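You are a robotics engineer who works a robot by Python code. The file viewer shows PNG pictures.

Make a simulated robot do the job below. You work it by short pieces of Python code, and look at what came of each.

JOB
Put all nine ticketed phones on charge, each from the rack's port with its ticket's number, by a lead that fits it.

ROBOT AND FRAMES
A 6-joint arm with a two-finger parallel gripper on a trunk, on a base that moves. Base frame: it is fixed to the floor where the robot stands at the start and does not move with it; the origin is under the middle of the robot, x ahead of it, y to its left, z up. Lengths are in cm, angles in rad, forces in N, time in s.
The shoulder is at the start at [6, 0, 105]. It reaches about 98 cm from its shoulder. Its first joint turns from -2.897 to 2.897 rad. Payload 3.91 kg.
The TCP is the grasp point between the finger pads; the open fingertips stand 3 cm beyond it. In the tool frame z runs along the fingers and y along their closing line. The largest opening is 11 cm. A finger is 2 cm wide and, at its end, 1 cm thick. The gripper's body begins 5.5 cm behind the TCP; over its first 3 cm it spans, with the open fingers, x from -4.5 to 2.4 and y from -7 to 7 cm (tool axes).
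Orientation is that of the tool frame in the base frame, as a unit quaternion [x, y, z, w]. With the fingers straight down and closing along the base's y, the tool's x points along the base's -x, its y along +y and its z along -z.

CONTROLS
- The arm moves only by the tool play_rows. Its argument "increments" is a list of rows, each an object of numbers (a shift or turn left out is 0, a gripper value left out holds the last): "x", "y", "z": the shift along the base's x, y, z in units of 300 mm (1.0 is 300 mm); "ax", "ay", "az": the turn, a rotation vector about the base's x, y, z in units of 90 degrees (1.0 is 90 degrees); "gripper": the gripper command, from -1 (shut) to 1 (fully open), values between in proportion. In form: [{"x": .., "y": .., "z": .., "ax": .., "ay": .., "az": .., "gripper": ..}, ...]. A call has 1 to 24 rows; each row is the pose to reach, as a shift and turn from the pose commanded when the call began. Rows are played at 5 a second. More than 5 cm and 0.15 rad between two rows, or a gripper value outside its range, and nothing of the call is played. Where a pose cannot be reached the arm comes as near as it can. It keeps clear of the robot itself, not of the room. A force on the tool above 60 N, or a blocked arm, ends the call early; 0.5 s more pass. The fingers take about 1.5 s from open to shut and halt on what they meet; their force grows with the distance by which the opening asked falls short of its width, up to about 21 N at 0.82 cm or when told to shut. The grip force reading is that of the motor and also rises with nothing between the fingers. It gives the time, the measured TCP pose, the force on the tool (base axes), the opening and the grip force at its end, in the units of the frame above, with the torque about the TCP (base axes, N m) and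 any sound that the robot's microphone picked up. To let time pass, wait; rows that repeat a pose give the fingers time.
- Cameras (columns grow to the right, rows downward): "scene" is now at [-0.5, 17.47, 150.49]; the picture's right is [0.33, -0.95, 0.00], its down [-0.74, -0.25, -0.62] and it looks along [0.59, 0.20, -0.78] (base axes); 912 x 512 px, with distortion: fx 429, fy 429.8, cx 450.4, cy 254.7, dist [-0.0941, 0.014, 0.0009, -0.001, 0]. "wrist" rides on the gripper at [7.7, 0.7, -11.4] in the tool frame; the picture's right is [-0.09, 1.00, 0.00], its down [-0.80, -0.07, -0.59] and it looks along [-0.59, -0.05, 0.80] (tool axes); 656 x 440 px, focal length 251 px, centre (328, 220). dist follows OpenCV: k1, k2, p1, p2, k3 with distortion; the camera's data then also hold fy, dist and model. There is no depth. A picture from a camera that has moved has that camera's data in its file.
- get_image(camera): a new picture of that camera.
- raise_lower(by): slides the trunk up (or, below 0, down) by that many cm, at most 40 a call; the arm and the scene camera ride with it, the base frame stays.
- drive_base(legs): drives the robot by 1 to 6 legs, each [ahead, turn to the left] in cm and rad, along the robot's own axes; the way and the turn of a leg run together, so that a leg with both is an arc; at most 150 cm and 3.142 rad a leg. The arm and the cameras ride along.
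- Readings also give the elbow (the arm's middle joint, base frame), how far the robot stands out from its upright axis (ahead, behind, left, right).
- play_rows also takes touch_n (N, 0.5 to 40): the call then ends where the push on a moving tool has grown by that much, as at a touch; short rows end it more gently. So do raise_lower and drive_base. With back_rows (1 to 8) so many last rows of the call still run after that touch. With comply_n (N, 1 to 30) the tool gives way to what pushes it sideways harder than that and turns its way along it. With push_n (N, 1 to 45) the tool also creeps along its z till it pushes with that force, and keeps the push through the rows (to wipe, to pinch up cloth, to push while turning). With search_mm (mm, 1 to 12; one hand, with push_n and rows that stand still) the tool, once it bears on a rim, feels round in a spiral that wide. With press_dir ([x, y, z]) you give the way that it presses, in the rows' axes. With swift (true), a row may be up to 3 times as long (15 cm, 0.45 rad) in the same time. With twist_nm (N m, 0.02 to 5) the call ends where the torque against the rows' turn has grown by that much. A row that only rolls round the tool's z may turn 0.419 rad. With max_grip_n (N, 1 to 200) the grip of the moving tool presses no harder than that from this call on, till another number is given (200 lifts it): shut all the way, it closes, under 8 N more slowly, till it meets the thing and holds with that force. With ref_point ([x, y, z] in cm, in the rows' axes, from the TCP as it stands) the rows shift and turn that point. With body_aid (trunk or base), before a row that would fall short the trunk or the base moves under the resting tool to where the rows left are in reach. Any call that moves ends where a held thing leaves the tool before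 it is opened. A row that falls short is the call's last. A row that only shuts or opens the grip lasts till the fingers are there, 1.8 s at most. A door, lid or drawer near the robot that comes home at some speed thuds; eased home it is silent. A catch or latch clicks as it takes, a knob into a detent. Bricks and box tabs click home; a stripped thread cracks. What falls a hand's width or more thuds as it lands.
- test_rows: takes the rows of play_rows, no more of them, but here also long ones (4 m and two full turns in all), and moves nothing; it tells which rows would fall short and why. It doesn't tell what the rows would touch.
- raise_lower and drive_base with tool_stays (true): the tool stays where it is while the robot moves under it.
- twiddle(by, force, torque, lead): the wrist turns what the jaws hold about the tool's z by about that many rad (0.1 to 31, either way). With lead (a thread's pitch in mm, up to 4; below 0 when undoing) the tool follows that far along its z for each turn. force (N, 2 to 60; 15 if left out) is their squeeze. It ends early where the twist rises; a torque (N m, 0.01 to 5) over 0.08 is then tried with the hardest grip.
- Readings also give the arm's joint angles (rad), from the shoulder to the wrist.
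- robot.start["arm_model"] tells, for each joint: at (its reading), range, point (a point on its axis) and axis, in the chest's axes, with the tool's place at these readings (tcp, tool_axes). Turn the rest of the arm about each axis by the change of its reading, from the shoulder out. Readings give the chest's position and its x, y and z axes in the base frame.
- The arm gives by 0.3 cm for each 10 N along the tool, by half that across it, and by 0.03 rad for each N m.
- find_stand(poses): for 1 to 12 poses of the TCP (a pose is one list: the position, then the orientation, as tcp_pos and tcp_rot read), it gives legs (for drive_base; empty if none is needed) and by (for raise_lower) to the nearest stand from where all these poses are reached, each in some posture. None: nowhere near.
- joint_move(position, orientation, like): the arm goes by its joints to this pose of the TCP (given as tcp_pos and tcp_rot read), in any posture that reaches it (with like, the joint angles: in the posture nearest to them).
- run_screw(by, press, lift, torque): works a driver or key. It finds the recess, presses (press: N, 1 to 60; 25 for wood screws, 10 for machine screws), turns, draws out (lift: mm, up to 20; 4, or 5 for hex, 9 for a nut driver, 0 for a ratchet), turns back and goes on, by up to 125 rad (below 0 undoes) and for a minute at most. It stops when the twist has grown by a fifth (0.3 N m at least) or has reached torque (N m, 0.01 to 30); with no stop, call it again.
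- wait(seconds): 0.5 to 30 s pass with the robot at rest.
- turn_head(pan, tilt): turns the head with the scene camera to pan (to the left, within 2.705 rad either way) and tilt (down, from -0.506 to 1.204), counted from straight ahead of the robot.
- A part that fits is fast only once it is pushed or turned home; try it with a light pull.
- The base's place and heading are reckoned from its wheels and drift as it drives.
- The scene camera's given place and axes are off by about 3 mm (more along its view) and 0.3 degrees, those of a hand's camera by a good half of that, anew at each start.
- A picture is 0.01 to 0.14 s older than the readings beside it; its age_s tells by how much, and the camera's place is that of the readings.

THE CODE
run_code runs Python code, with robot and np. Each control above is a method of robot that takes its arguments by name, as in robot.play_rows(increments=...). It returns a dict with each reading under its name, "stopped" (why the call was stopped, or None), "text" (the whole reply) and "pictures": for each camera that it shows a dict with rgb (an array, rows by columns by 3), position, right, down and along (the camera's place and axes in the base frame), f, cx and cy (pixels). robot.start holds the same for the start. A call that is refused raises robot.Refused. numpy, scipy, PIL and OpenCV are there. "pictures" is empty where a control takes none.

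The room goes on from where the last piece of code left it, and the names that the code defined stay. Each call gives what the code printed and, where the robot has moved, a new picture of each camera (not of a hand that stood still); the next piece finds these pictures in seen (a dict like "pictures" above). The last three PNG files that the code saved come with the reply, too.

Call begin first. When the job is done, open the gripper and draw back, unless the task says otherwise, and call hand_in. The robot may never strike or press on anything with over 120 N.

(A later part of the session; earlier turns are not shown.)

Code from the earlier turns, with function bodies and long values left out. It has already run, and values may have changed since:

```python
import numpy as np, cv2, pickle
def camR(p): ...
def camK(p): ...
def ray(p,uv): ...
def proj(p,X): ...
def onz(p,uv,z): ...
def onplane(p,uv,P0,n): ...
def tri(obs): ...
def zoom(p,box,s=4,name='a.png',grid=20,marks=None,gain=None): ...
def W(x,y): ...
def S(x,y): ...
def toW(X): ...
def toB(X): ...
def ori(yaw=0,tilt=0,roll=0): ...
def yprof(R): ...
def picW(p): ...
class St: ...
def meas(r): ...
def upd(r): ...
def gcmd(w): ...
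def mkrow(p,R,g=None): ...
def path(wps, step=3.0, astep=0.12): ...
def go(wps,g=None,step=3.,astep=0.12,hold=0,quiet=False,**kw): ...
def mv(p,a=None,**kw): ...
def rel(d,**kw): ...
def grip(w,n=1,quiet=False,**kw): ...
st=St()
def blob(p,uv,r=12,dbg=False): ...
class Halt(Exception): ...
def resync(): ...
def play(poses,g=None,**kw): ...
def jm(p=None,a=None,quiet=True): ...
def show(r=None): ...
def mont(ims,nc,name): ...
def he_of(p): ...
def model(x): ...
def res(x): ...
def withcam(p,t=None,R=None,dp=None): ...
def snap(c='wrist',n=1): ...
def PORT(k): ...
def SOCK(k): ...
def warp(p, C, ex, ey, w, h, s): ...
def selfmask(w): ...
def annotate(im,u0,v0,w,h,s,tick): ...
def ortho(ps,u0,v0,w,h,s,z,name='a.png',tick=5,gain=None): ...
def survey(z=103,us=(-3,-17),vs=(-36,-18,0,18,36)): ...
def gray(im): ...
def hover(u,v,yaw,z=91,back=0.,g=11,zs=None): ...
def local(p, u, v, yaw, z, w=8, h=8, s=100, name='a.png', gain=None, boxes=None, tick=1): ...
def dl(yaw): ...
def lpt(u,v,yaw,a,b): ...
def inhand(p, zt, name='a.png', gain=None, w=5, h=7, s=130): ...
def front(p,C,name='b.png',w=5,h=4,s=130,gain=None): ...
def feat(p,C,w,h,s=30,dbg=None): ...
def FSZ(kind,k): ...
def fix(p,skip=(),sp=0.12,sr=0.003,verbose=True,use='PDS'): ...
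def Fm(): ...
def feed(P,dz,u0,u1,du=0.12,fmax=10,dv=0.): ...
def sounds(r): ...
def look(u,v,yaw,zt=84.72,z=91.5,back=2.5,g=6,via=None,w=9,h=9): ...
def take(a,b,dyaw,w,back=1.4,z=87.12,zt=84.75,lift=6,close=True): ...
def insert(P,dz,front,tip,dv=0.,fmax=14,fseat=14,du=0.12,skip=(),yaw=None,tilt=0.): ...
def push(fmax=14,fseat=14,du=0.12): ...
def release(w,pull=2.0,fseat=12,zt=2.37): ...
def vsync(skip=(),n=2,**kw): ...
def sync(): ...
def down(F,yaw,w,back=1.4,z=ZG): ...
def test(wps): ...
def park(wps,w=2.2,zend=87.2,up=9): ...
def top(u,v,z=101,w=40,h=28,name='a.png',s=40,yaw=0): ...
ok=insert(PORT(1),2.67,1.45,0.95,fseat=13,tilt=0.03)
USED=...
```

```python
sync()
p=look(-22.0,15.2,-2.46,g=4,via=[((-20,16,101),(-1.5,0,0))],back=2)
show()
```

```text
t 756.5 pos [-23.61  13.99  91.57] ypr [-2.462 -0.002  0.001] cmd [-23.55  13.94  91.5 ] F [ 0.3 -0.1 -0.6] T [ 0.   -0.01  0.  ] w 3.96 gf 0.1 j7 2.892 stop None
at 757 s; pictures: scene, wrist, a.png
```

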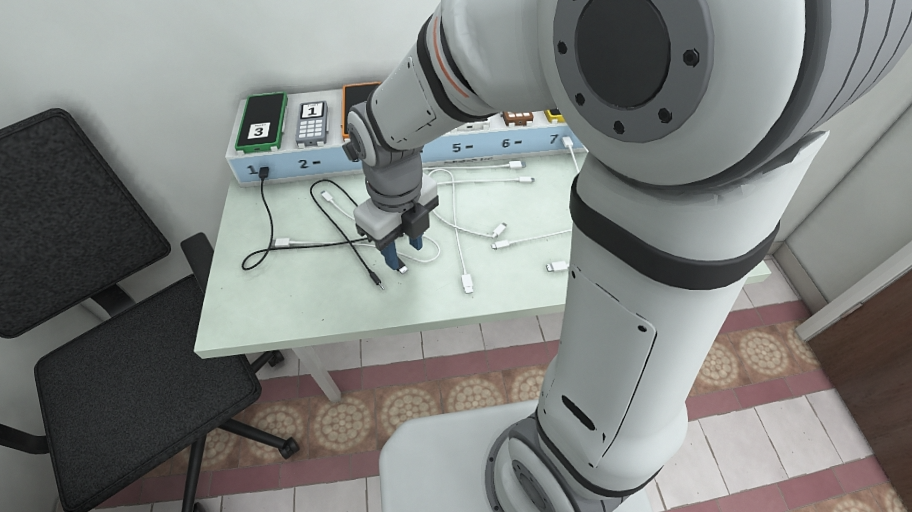

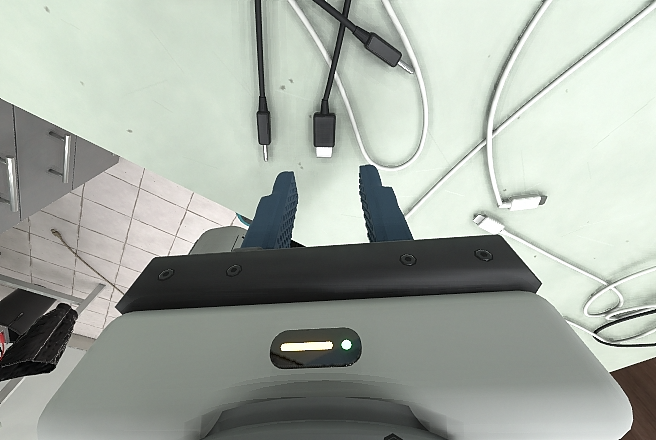

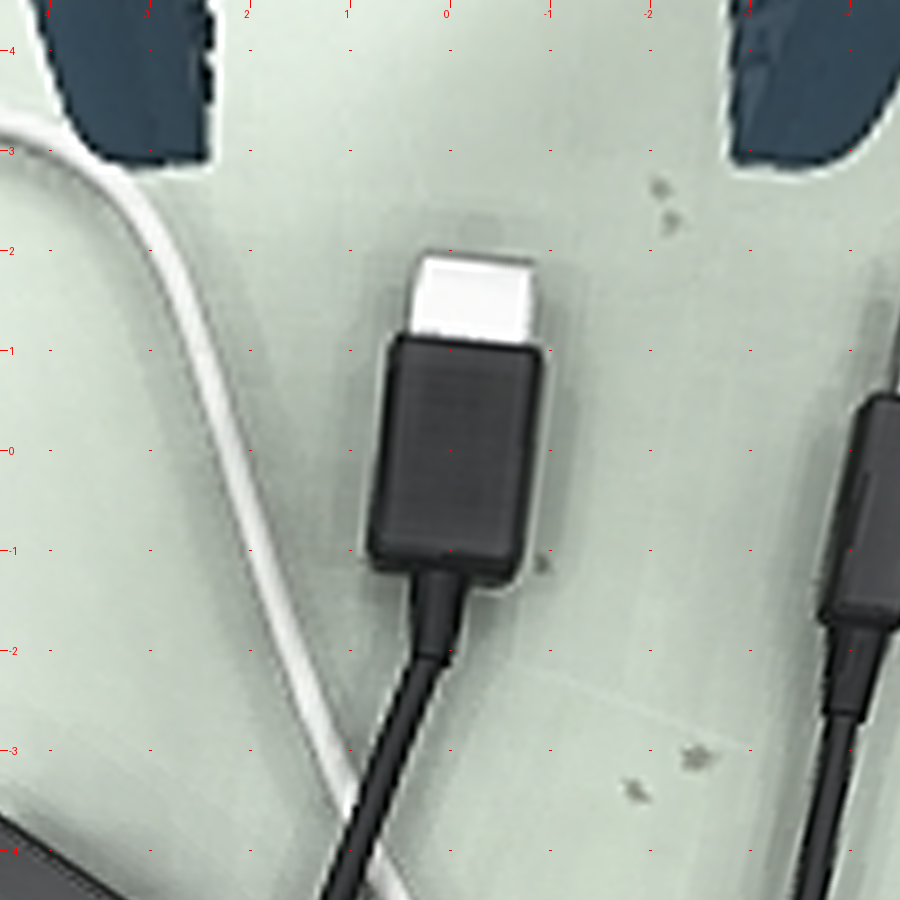

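```python
def take2(a,b,dyaw,w,back=1.4,z=87.12,zt=84.75,lift=3,wr=(1.35,1.65),zmax=87.55):
    u,v,yaw=st.look; F=lpt(u,v,yaw,a,b); yaw+=dyaw
    d,l=dl(yaw); P=np.array([F[0],F[1],0])-back*d
    mv(P+[0,0,90.5],(yaw,0,0),g=w,hold=4,quiet=True)
    mv(P+[0,0,88.4],step=0.7,quiet=True,touch_n=3)
    r=mv(P+[0,0,z],step=0.2,touch_n=2.5,hold=2)
    if r['stopped']: upd(robot.wait(seconds=0.5)); show()
    pa=snap(n=2); st.zg=st.p[2]
    if st.p[2]>zmax: inhand(pa,st.p[2]-zt); rel((0,0,1.5)); raise Halt('landed on something')
    grip(0,quiet=True); r=grip(0,n=2)
    if not wr[0]<r['grip_width']<wr[1]: inhand(snap(),st.p[2]-zt); raise Halt('odd width')
    rel((0,0,lift),step=1,hold=2,quiet=True)
    pc=snap(n=2); mont([inhand(p,st.zg-zt,None) for p in (pa,pc)],2,'a.png')
take2(1.12,-0.22,-0.04,2.3,back=1.3,lift=1.5)
go([((-20,10,89.2),(-2.3,0,0)),((-15,4,90),(-2.0,0,0))],step=0.7,astep=0.06,hold=3)
zoom(snap('scene'),(220,160,560,320),4,'b.png',0)
```

```text
t 760.9 pos [-21.93  15.58  87.33] ypr [-2.497 -0.     0.   ] cmd [-21.93  15.58  87.33] F [-0.7  0.1  2.6] T [-0.03 -0.03  0.02] w 2.23 gf 0.0 j7 2.946 stop stopped in row 8: the force on the tool changed by as much as was asked; the commanded pose now lies on the row's line, as far along as the tool got
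    stopped in row 8: the force on the tool changed by as much as was asked; the commanded pose now lies on the row's line, as far along as the tool got
t 761.4 pos [-21.93  15.57  87.33] ypr [-2.497 -0.     0.   ] cmd [-21.93  15.58  87.33] F [0.  0.8 1.1] T [ 0.04 -0.07  0.01] w 2.24 gf 0.0 j7 2.946 stop None
t 762.6 pos [-21.93  15.57  87.33] ypr [-2.497 -0.     0.   ] cmd [-21.93  15.58  87.33] F [-0.1 -0.3  0.5] T [-0.01 -0.02 -0.02] w 1.53 gf 20.7 j7 2.948 stop None
t 768.6 pos [-15.16   4.04  89.98] ypr [-2.001 -0.001  0.002] cmd [-15.   4.  90.] F [ 0.   0.1 -0. ] T [ 0.03  0.   -0.02] w 1.52 gf 21.2 j7 2.121 stop None
at 769 s; pictures: scene, wrist, a.png, b.png
```

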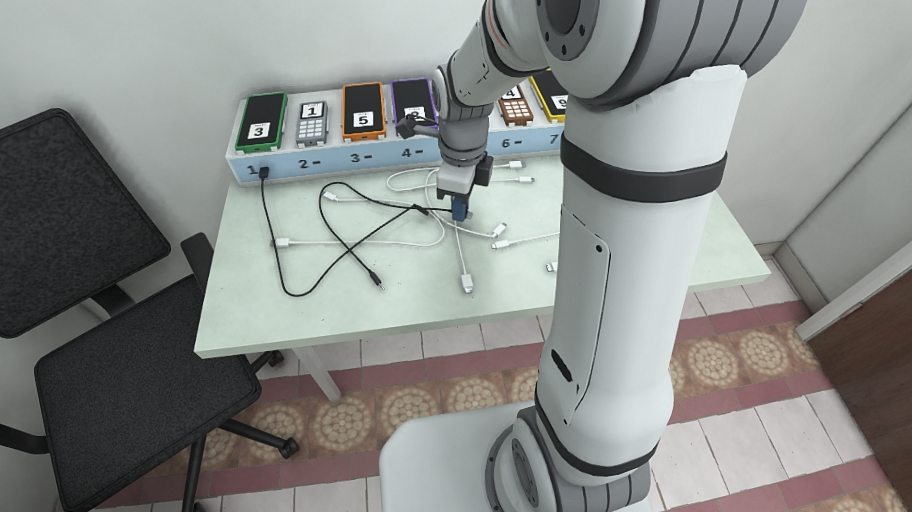

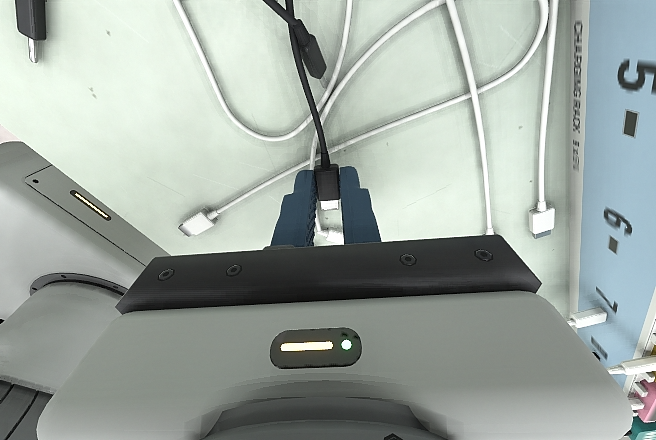

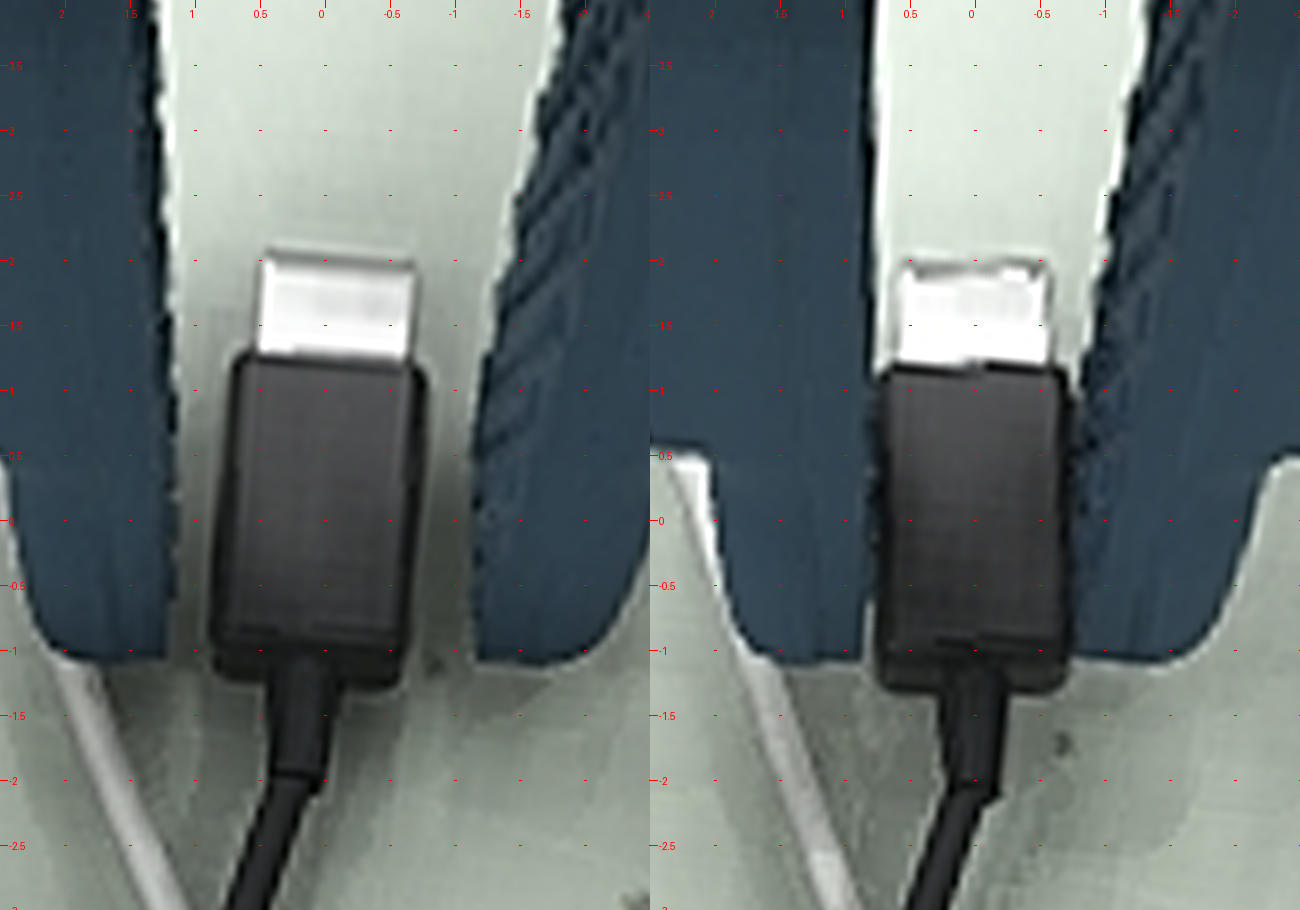

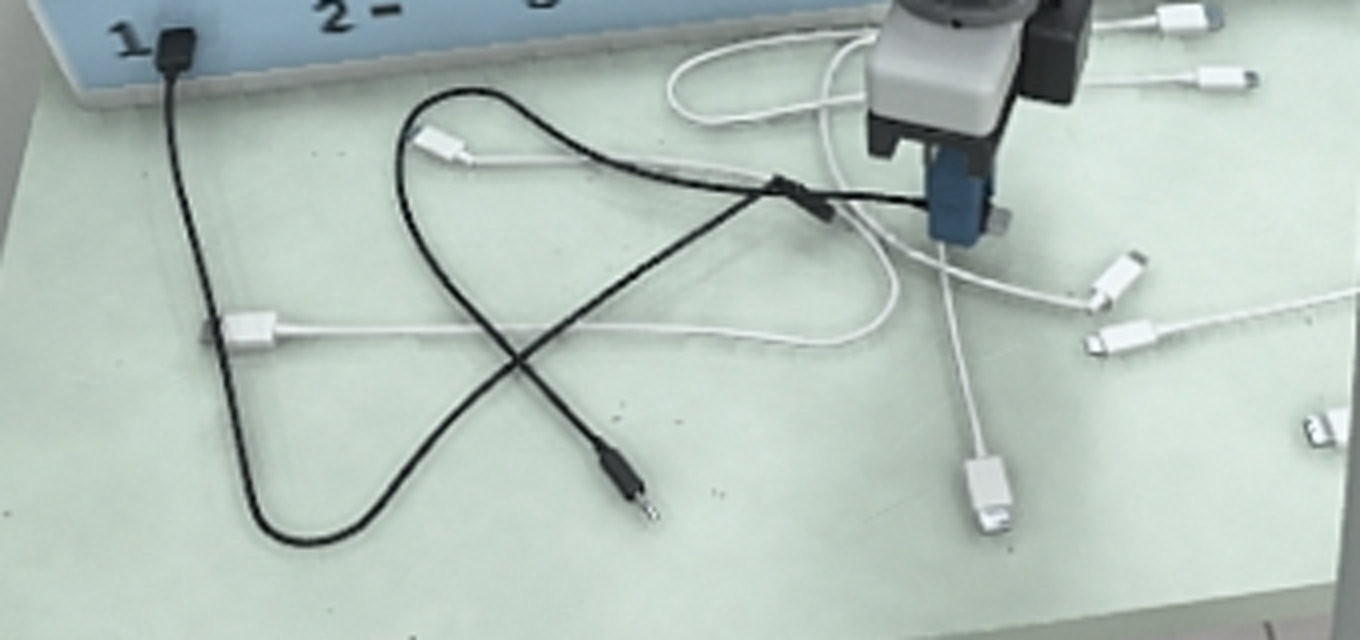

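```python
go([((-13,3,88.6),(-1.8,0,0)),((-8,2,88.6),(-1.55,0,0))],step=0.6,astep=0.06,hold=3)
zoom(snap('scene'),(220,160,560,320),4,'b.png',0)
zoom(snap(),(200,0,460,200),4,None,0).rotate(180).save('a.png')
```

```text
t 772.3 pos [-8.12  1.94 88.48] ypr [-1.552 -0.001 -0.003] cmd [-8.   2.  88.6] F [ 0.3 -0.2 -0.1] T [0.03 0.   0.03] w 1.52 gf 21.5 j7 1.607 stop None
at 772 s; pictures: scene, wrist, b.png, a.png
```

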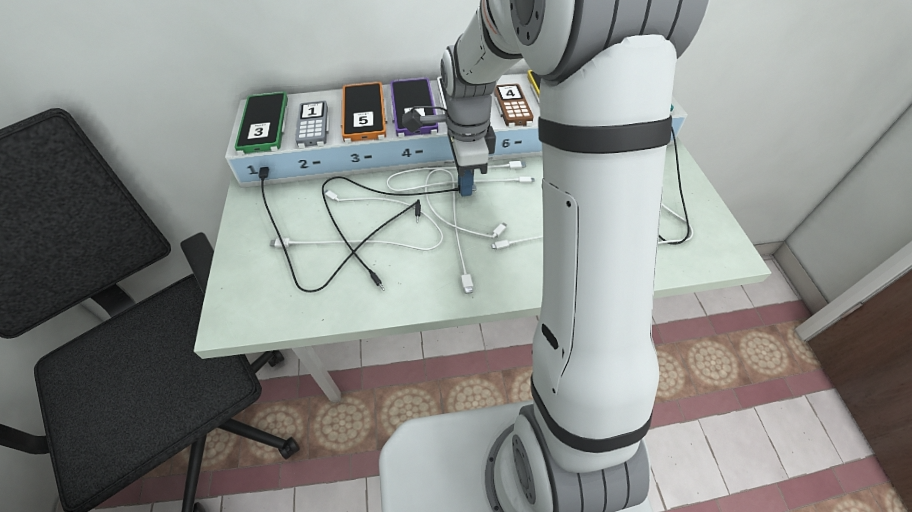

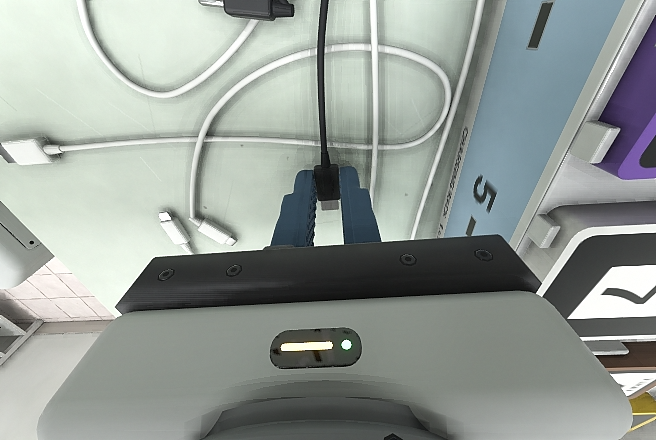

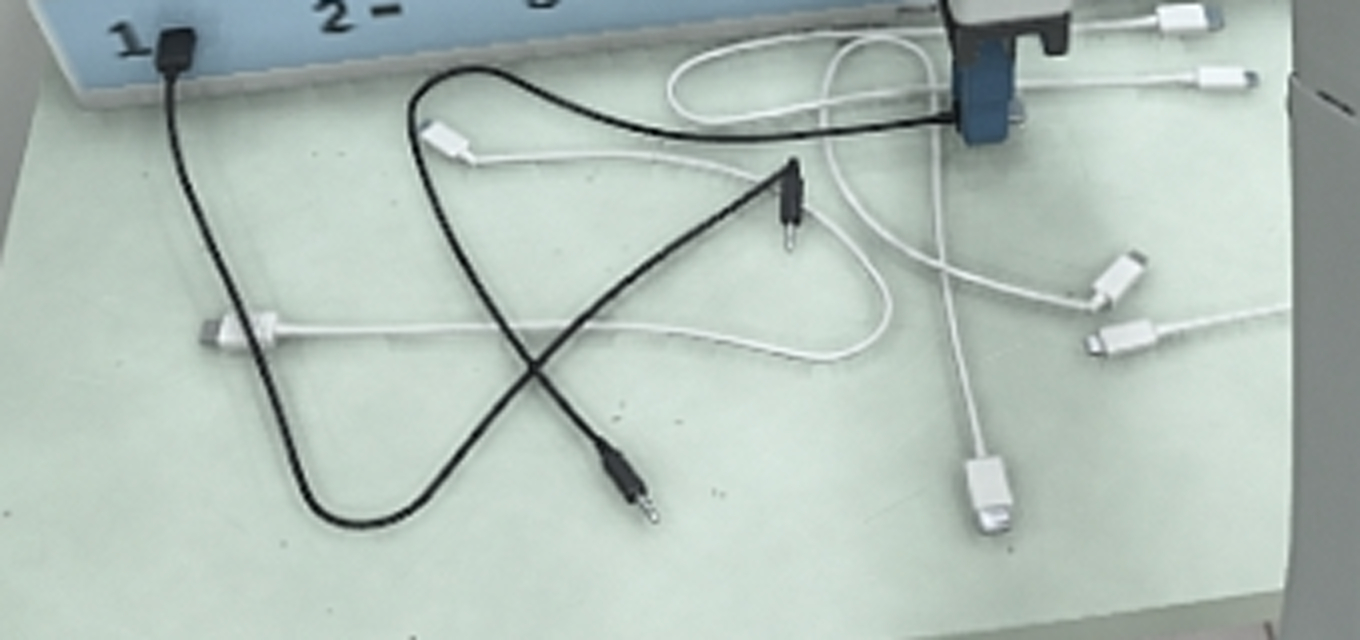

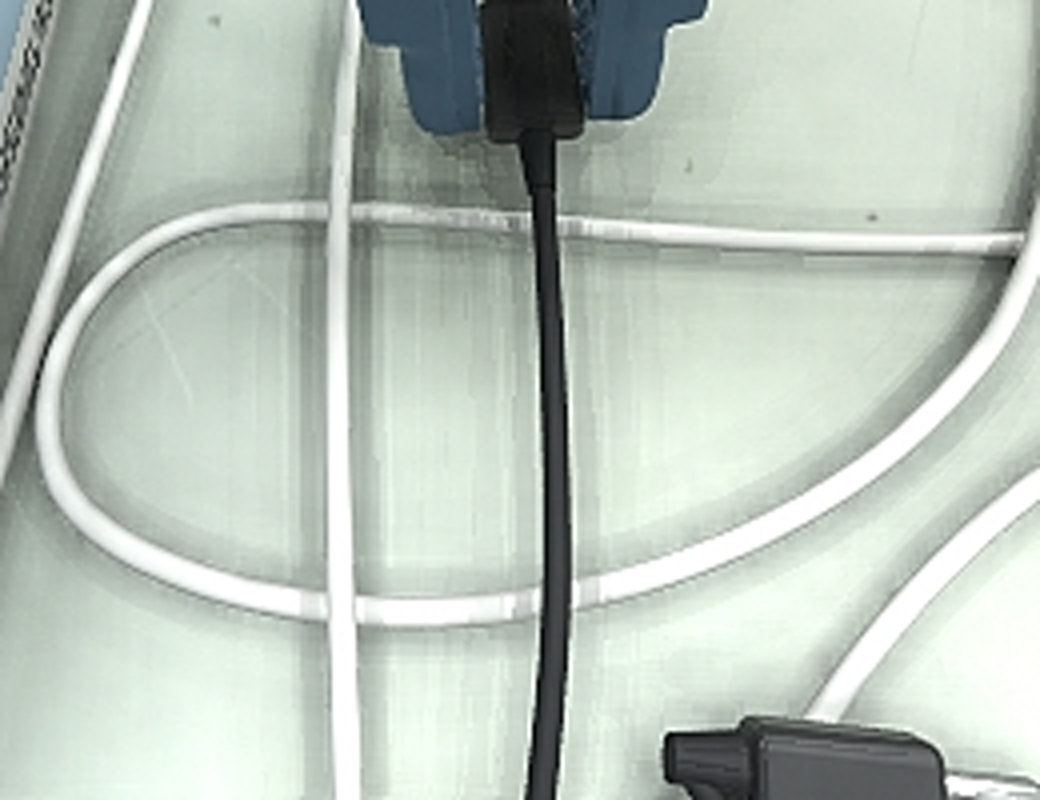

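```python
go([((-12,2,102),(-1.5,0,0)),((-20,-3,108),(-1.2,0,0))],step=1.3,astep=0.08,hold=2)
I1=zoom(snap('scene'),(220,100,620,340),2,None,0)
go([((-12,2,108),(-0.5,0,0)),((-4.3,7,101),(0,0,0)),((-4.3,9.2,92),(0,0,0))],step=1.3,astep=0.08,hold=2)
I2=zoom(snap('scene'),(220,100,620,340),2,None,0)
mont([I1,I2],2,'b.png')
inhand(snap(n=2),2.58,'a.png')
```

```text
t 776.8 pos [-20.09  -3.01 107.96] ypr [-1.202  0.003 -0.003] cmd [-20.  -3. 108.] F [-0.4 -0.1 -0.2] T [0.   0.02 0.01] w 1.52 gf 20.8 j7 1.152 stop None
t 783.3 pos [-4.29  9.14 91.88] ypr [-0.002 -0.006 -0.   ] cmd [-4.3  9.2 92. ] F [-0.1 -0.4 -0.1] T [ 0.02 -0.03 -0.04] w 1.52 gf 21.1 j7 0.194 stop None
at 783 s; pictures: scene, wrist, b.png, a.png
```

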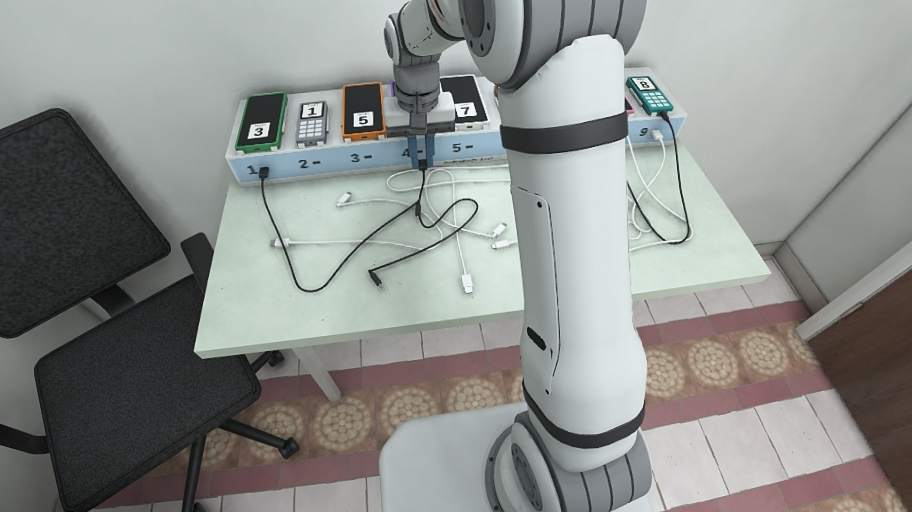

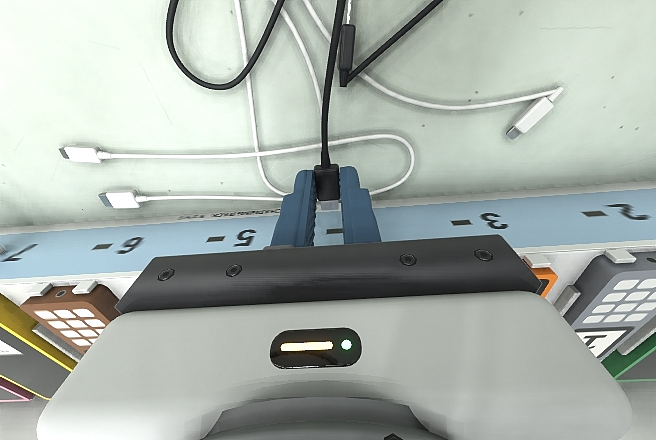

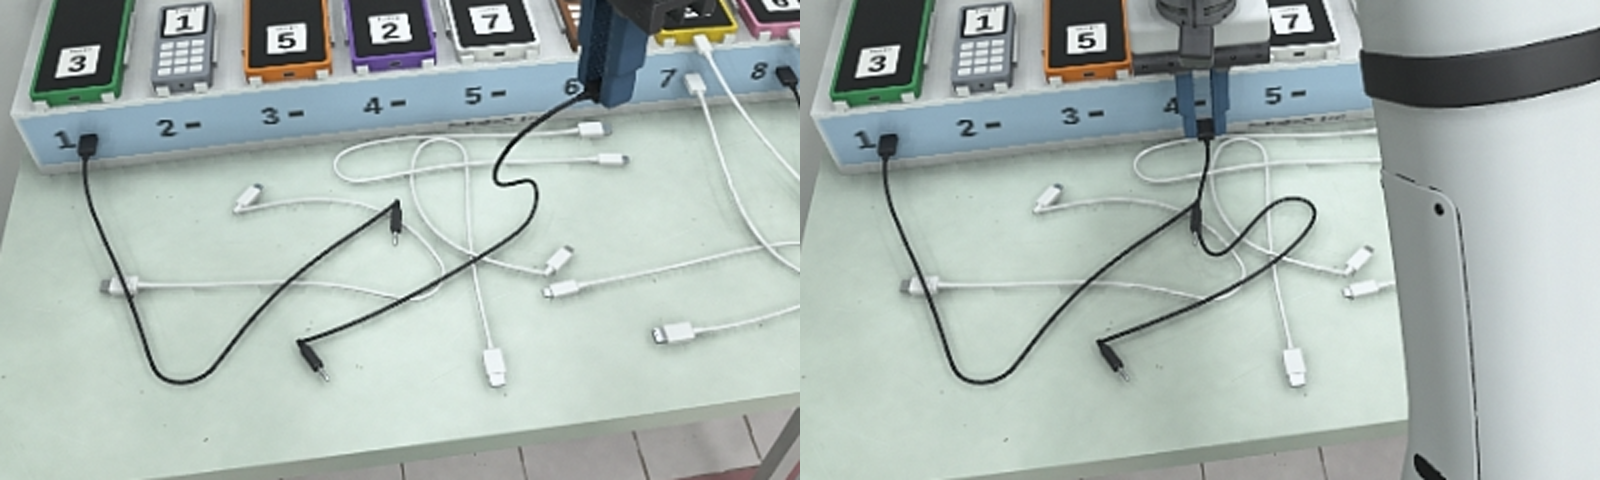

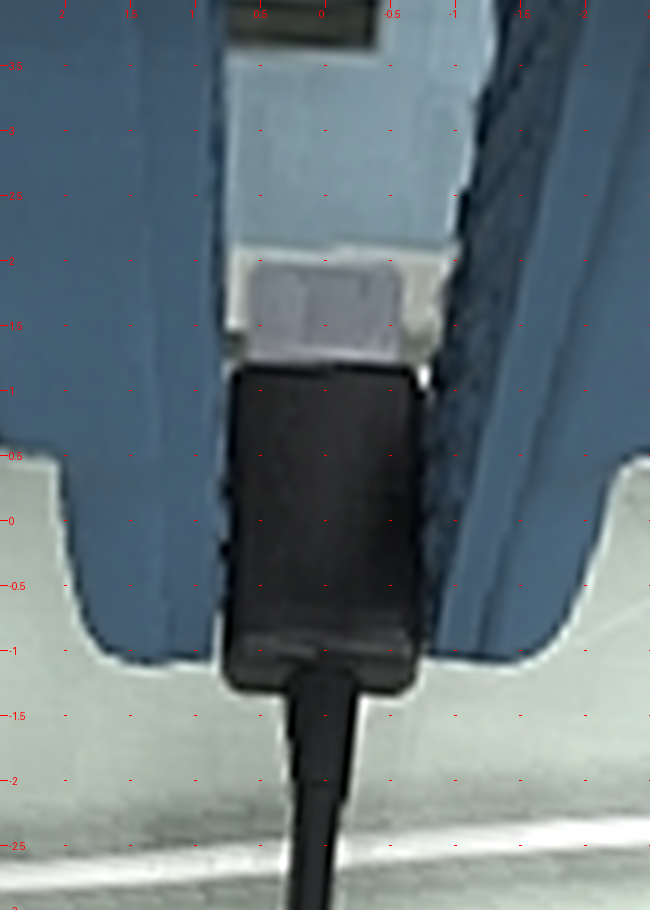

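```python
ok=insert(PORT(4),2.87,1.26,0.95,fseat=13,tilt=0.02)
if ok and release(2.7,zt=2.58):
    USED+=[('P',4)]; sync()
    ps=survey(us=(-5,-21),vs=(-10,8,26))
    ortho(ps,-15.5,12,60,38,27,84.5,'a.png')
else: mont([inhand(q,2.58,None) for q in (st.q0,snap(n=2))],3,'a.png')
```

```text
fix [-0.051 -0.131 -0.002] [-0.004  0.     0.003] P2(-0.1,0.0) P3(-0.0,0.0) D3(0.3,-0.2) P5(0.1,0.0) D5(-0.5,0.1) P6(0.0,0.0)
fix [ 0.028 -0.02  -0.053] [-0.005  0.     0.002] P2(-0.2,0.0) P3(-0.1,0.0) D3(0.4,-0.2) P4(0.0,0.0) P5(0.3,0.0) D5(-0.4,0.0) P6(0.4,0.0) D6(-0.6,0.0)
gap 1.08 meas 1.05 F [0.3 0.1 0. ] dv 0.00 dz 2.87 w 1.52
gap 0.96 meas 1.01 F [-0.1  0.1 -0.2] dv 0.00 dz 2.87 w 1.52
gap 0.84 meas 0.82 F [-0.7  0.4 -1. ] dv 0.00 dz 2.87 w 1.52
gap 0.72 meas 0.80 F [-2.6  0.6 -1.6] dv 0.00 dz 2.85 w 1.52
gap 0.60 meas 0.80 F [-3.6  1.4 -1.6] dv 0.00 dz 2.82 w 1.52
gap 0.48 meas 0.73 F [-4.9  1.2  0.4] dv 0.02 dz 2.79 w 1.52
gap 0.36 meas 0.66 F [-6.2  0.6  0.1] dv 0.03 dz 2.79 w 1.52
gap 0.24 meas 0.62 F [-7.9  1.3  0.3] dv 0.03 dz 2.79 w 1.52
gap 0.12 meas 0.40 F [-10.2  -0.9   0.1] dv 0.05 dz 2.79 w 1.52
gap -0.00 meas 0.38 F [-10.3   1.5  -0.3] dv 0.04 dz 2.79 w 1.52
gap -0.12 meas 0.24 F [-8.6 -0.2 -0.5] dv 0.05 dz 2.79 w 1.52
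gap -0.24 meas 0.01 F [-9.3 -0.4  0.2] dv 0.05 dz 2.79 w 1.52 heard: snap
gap -0.36 meas 0.06 F [-8.8 -0.4  0.2] dv 0.05 dz 2.79 w 1.52
gap -0.48 meas 0.02 F [-12.    2.2   0.6] dv 0.05 dz 2.79 w 1.52
gap -0.60 meas 0.02 F [-13.3  -0.3   0.5] dv 0.08 dz 2.79 w 1.52
pull test held: True -0.45/0.03/-10.7 -0.30/0.03/-8.2 -0.15/0.05/-4.4 -0.10/0.05/-3.7 -0.05/0.05/-1.7 -0.00/0.05/-0.6 0.05/0.07/1.8 0.10/0.07/2.3 -0.00/0.07/-0.6 -0.10/0.05/-2.9 -0.20/0.05/-4.9 -0.30/0.03/-7.2 -0.40/0.02/-9.7 -0.50/-0.08/-12.3 -0.38/-0.07/-9.4 -0.26/-0.05/-6.1 -0.14/-0.05/-2.9 -0.08/-0.05/-2.7 -0.02/-0.03/-0.5
t 820.6 pos [ -2.     9.17 103.2 ] ypr [-0.002  0.02   0.002] cmd [ -2.07   9.29 103.  ] F [-0.3  0.5 -0.2] T [0. 0. 0.] w 2.7 gf 0.1 j7 0.19 stop None
at 831 s; pictures: scene, wrist, b.png, a.png
```

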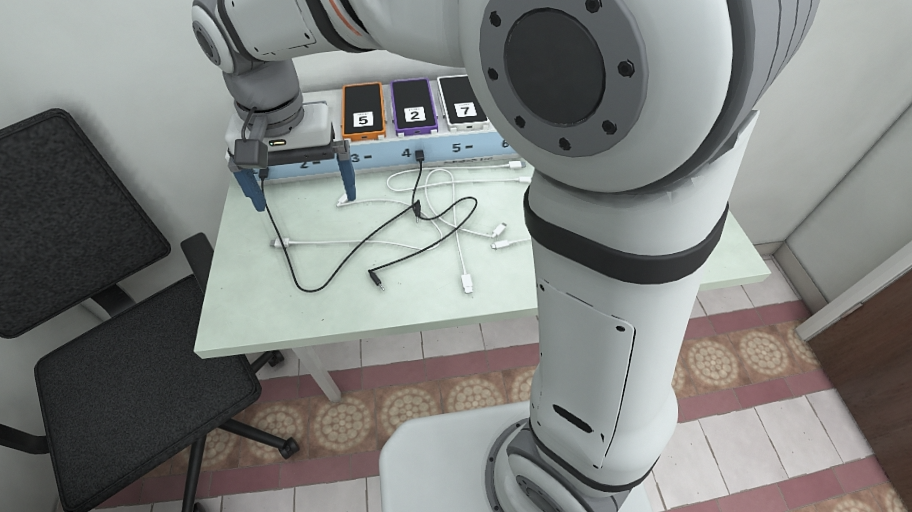

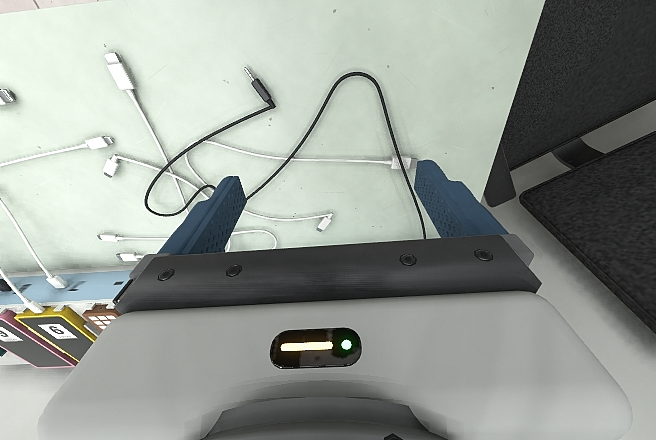

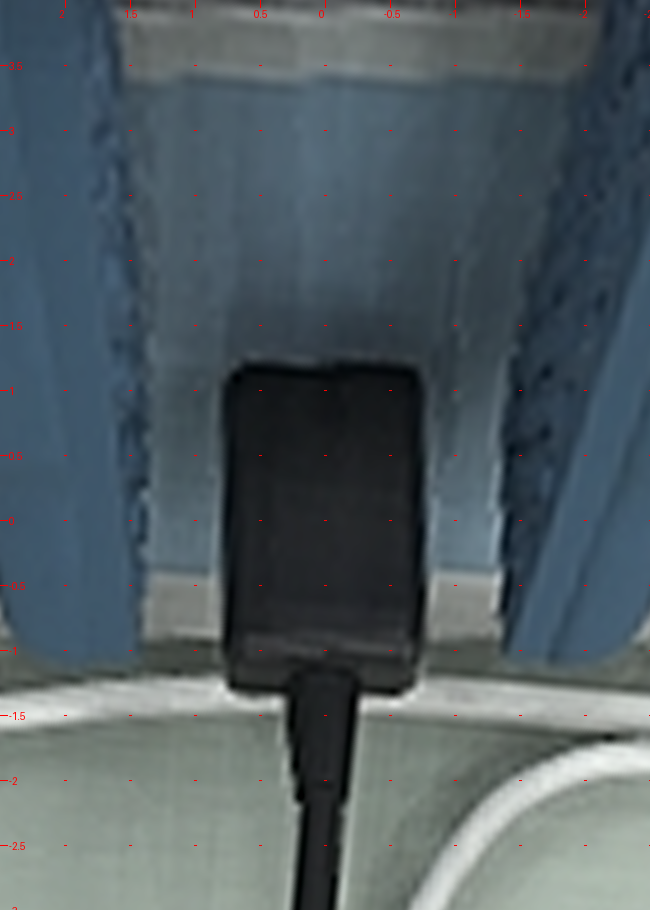

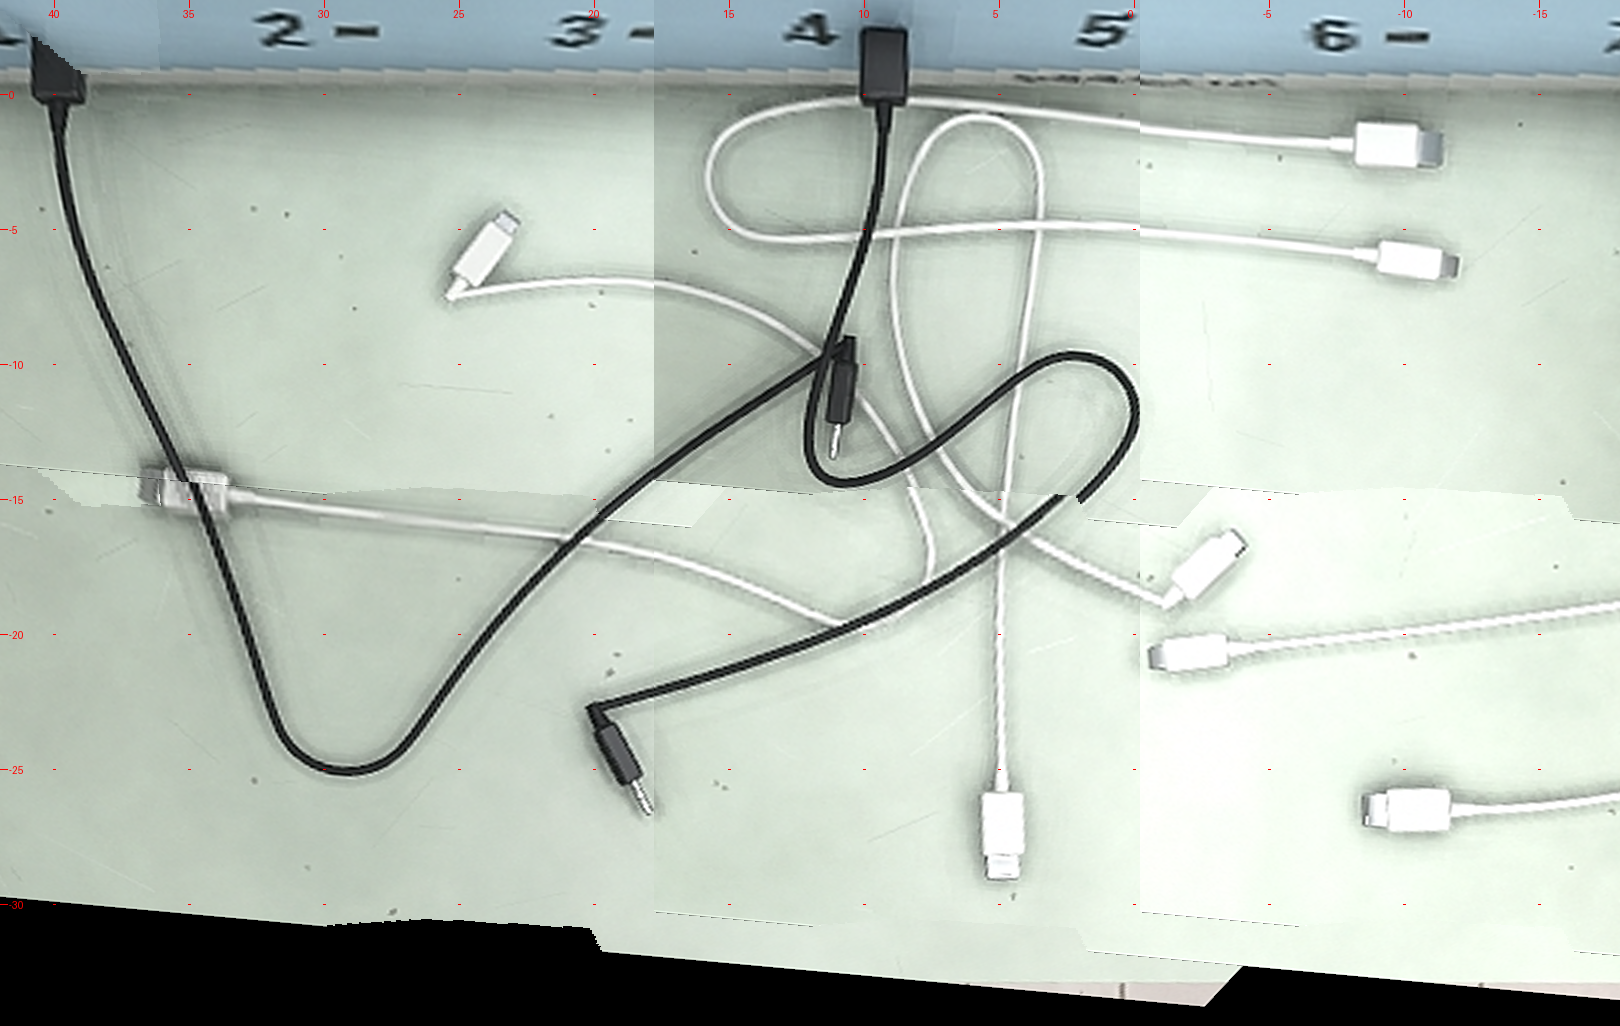

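```python
p=look(-22.0,24.9,-0.66,zt=84.2,g=4,back=2)
```

```text
at 834 s; pictures: scene, wrist, a.png
```

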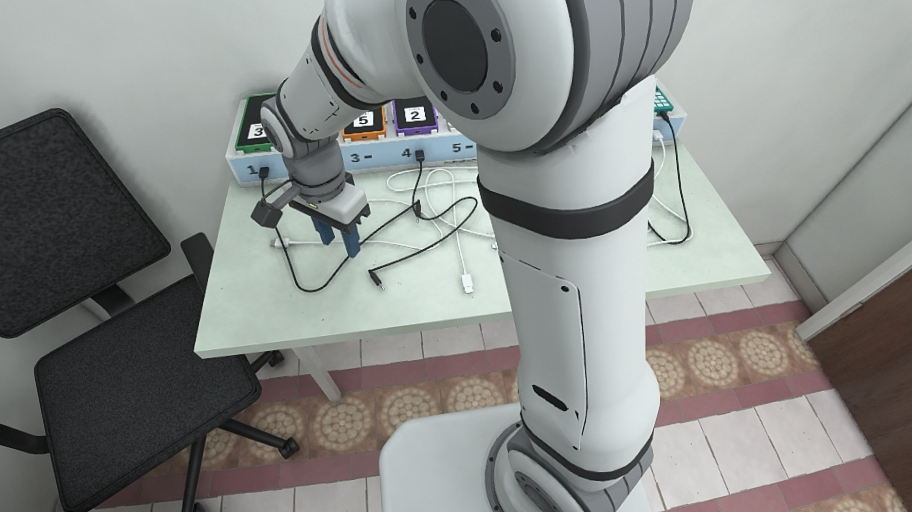

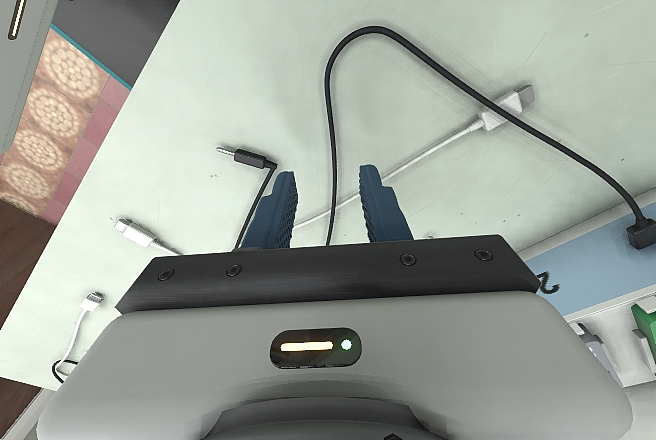

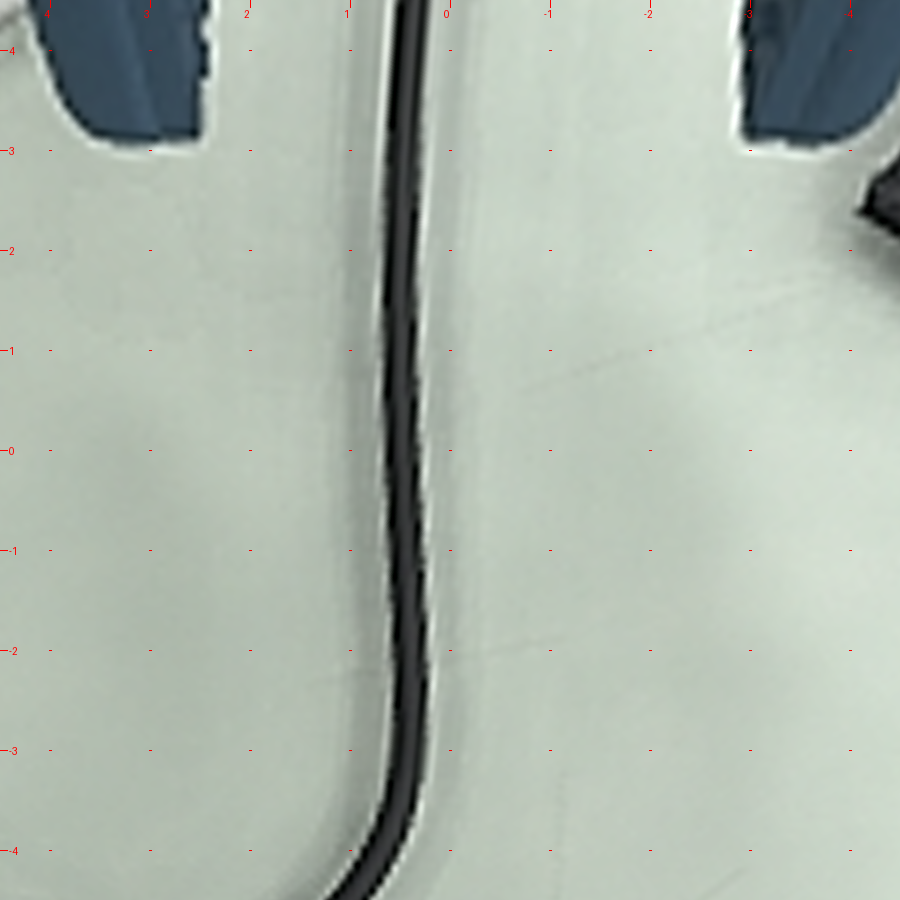

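```python
take2(1.5,0.5,0,1.6,back=0,z=87.05,zt=84.3,lift=2,wr=(0.05,0.5))
go([((-25,30,89),(-0.75,0,0)),((-29,38,89),(-1.05,0,0))],step=0.8,astep=0.06,hold=3)
zoom(snap('scene'),(190,160,560,360),4,'b.png',0)
```

```text
t 837.9 pos [-20.49  24.3   87.  ] ypr [-0.66   0.    -0.004] cmd [-20.51  24.38  87.05] F [ 0.1  0.6 -0.1] T [-0.02 -0.01 -0.03] w 1.59 gf 0.0 j7 1.281 stop None
t 839.1 pos [-20.48  24.3   86.98] ypr [-0.66   0.    -0.004] cmd [-20.51  24.38  87.05] F [-0.2 -0.   0.1] T [0.03 0.02 0.  ] w 0.26 gf 21.5 j7 1.281 stop None
t 844.9 pos [-29.    38.    89.06] ypr [-1.051 -0.007  0.003] cmd [-29.  38.  89.] F [0.3 0.2 0.5] T [ 0.02 -0.06  0.02] w 0.26 gf 20.8 j7 2.005 stop None
at 845 s; pictures: scene, wrist, a.png, b.png
```

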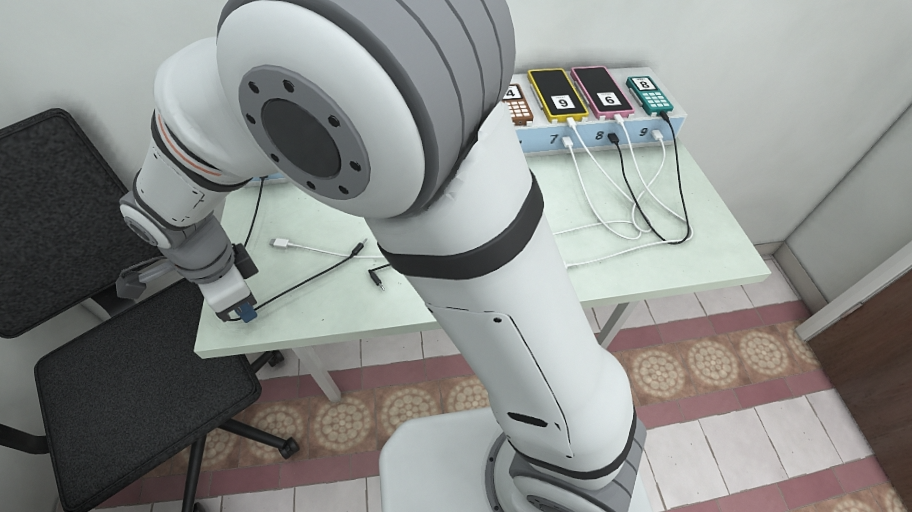

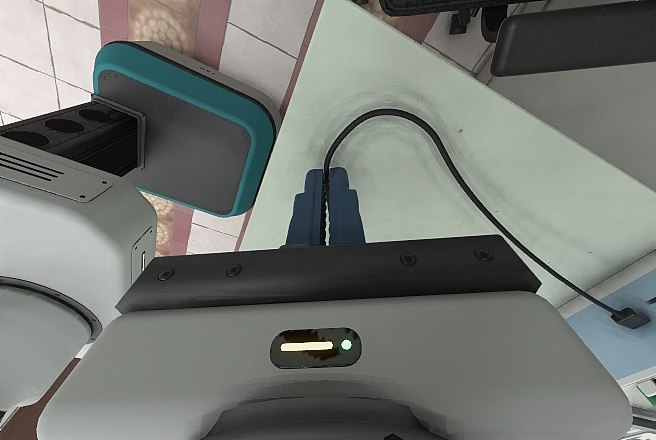

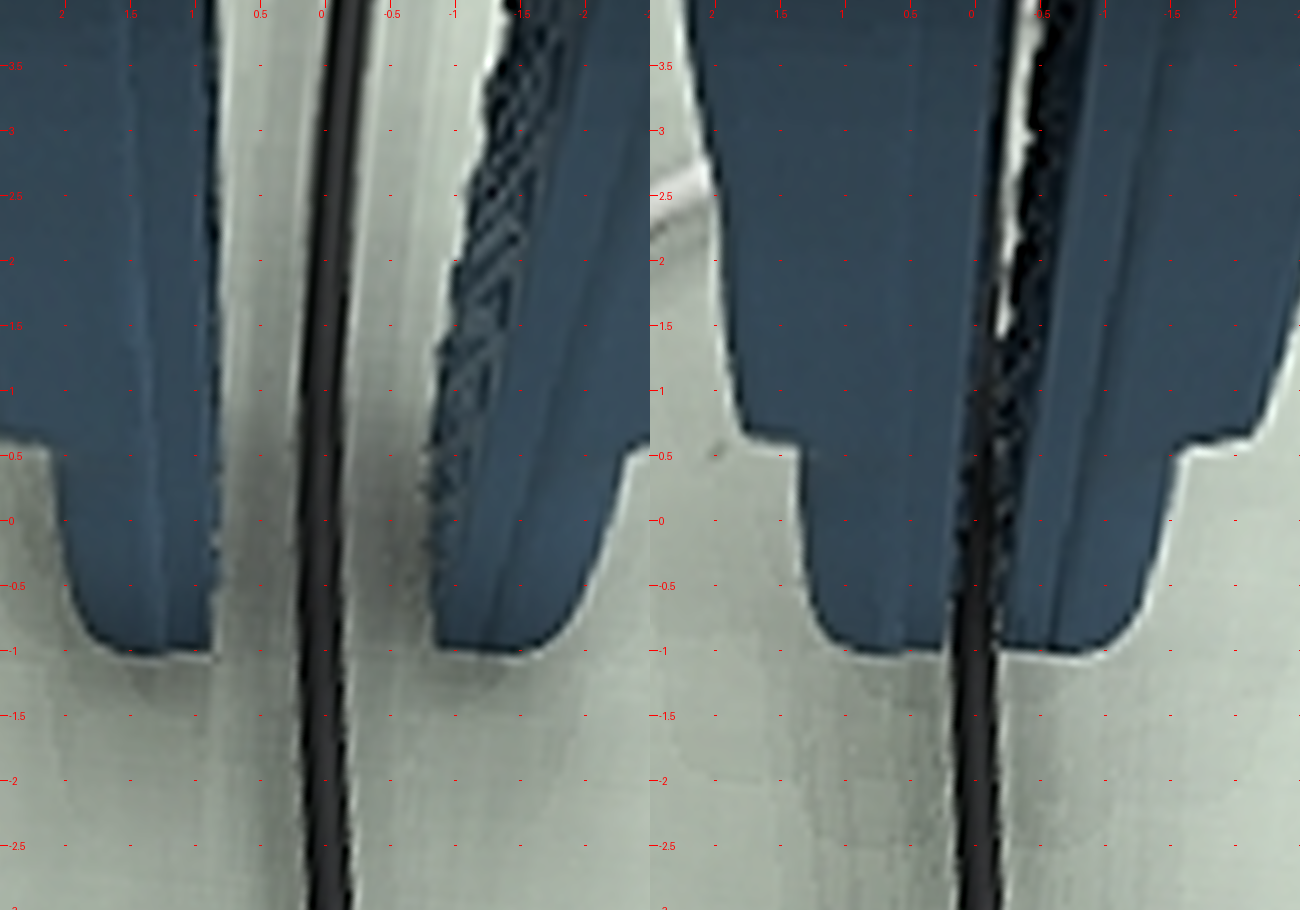

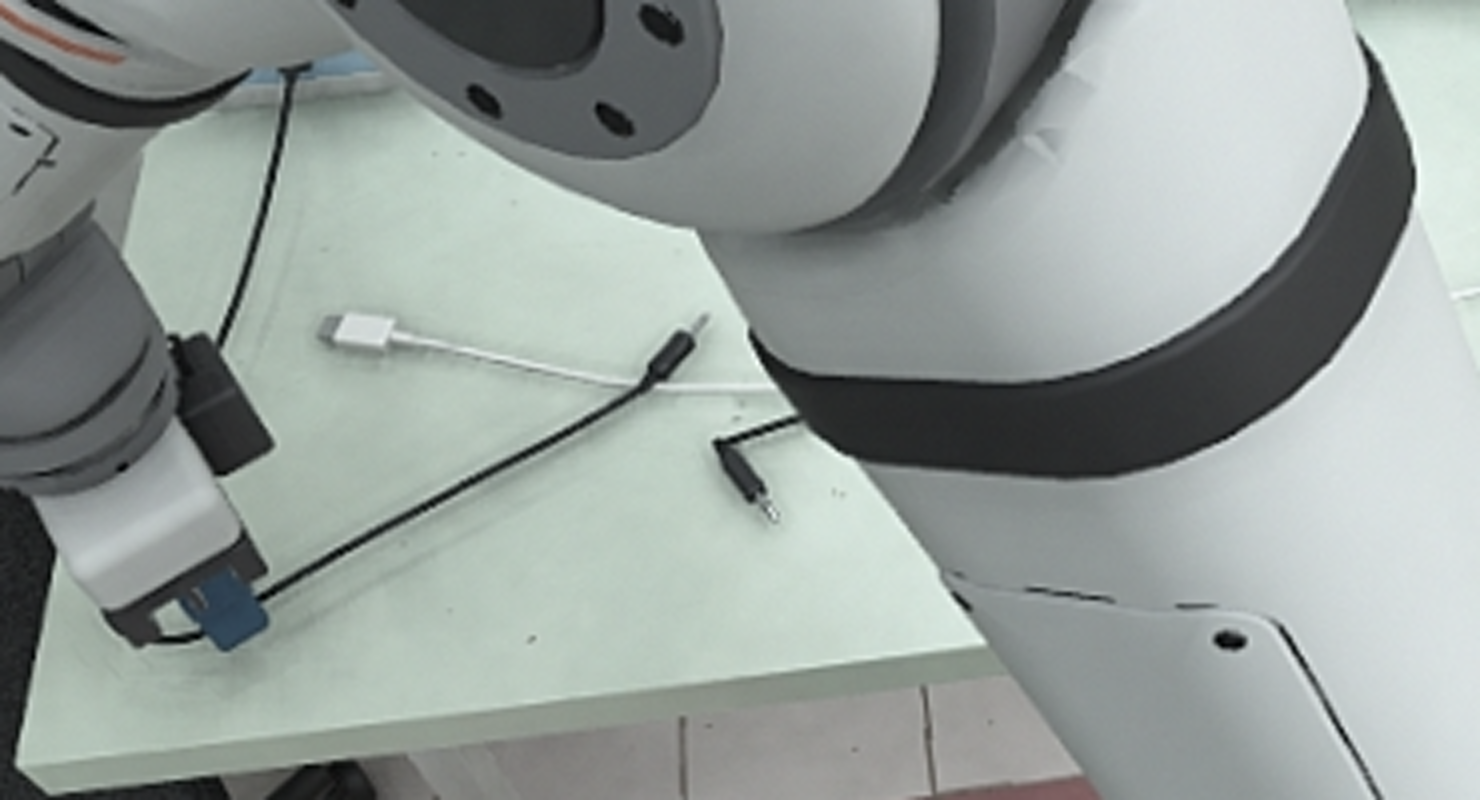

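```python
park([((-29,38,88.5),(-1.05,0,0))],w=1.6,zend=87.2)
mv((-20,26,101),(0,0,0),quiet=True); sync()
p=top(-17,26)
```

```text
t 846.8 pos [-28.86  37.92  87.26] ypr [-1.049 -0.007  0.003] cmd [-29.   38.   87.2] F [ 0.3 -0.1  0.1] T [-0.03  0.04  0.02] w 0.26 gf 21.3 j7 2.004 stop None
at 855 s; pictures: scene, wrist, a.png
```

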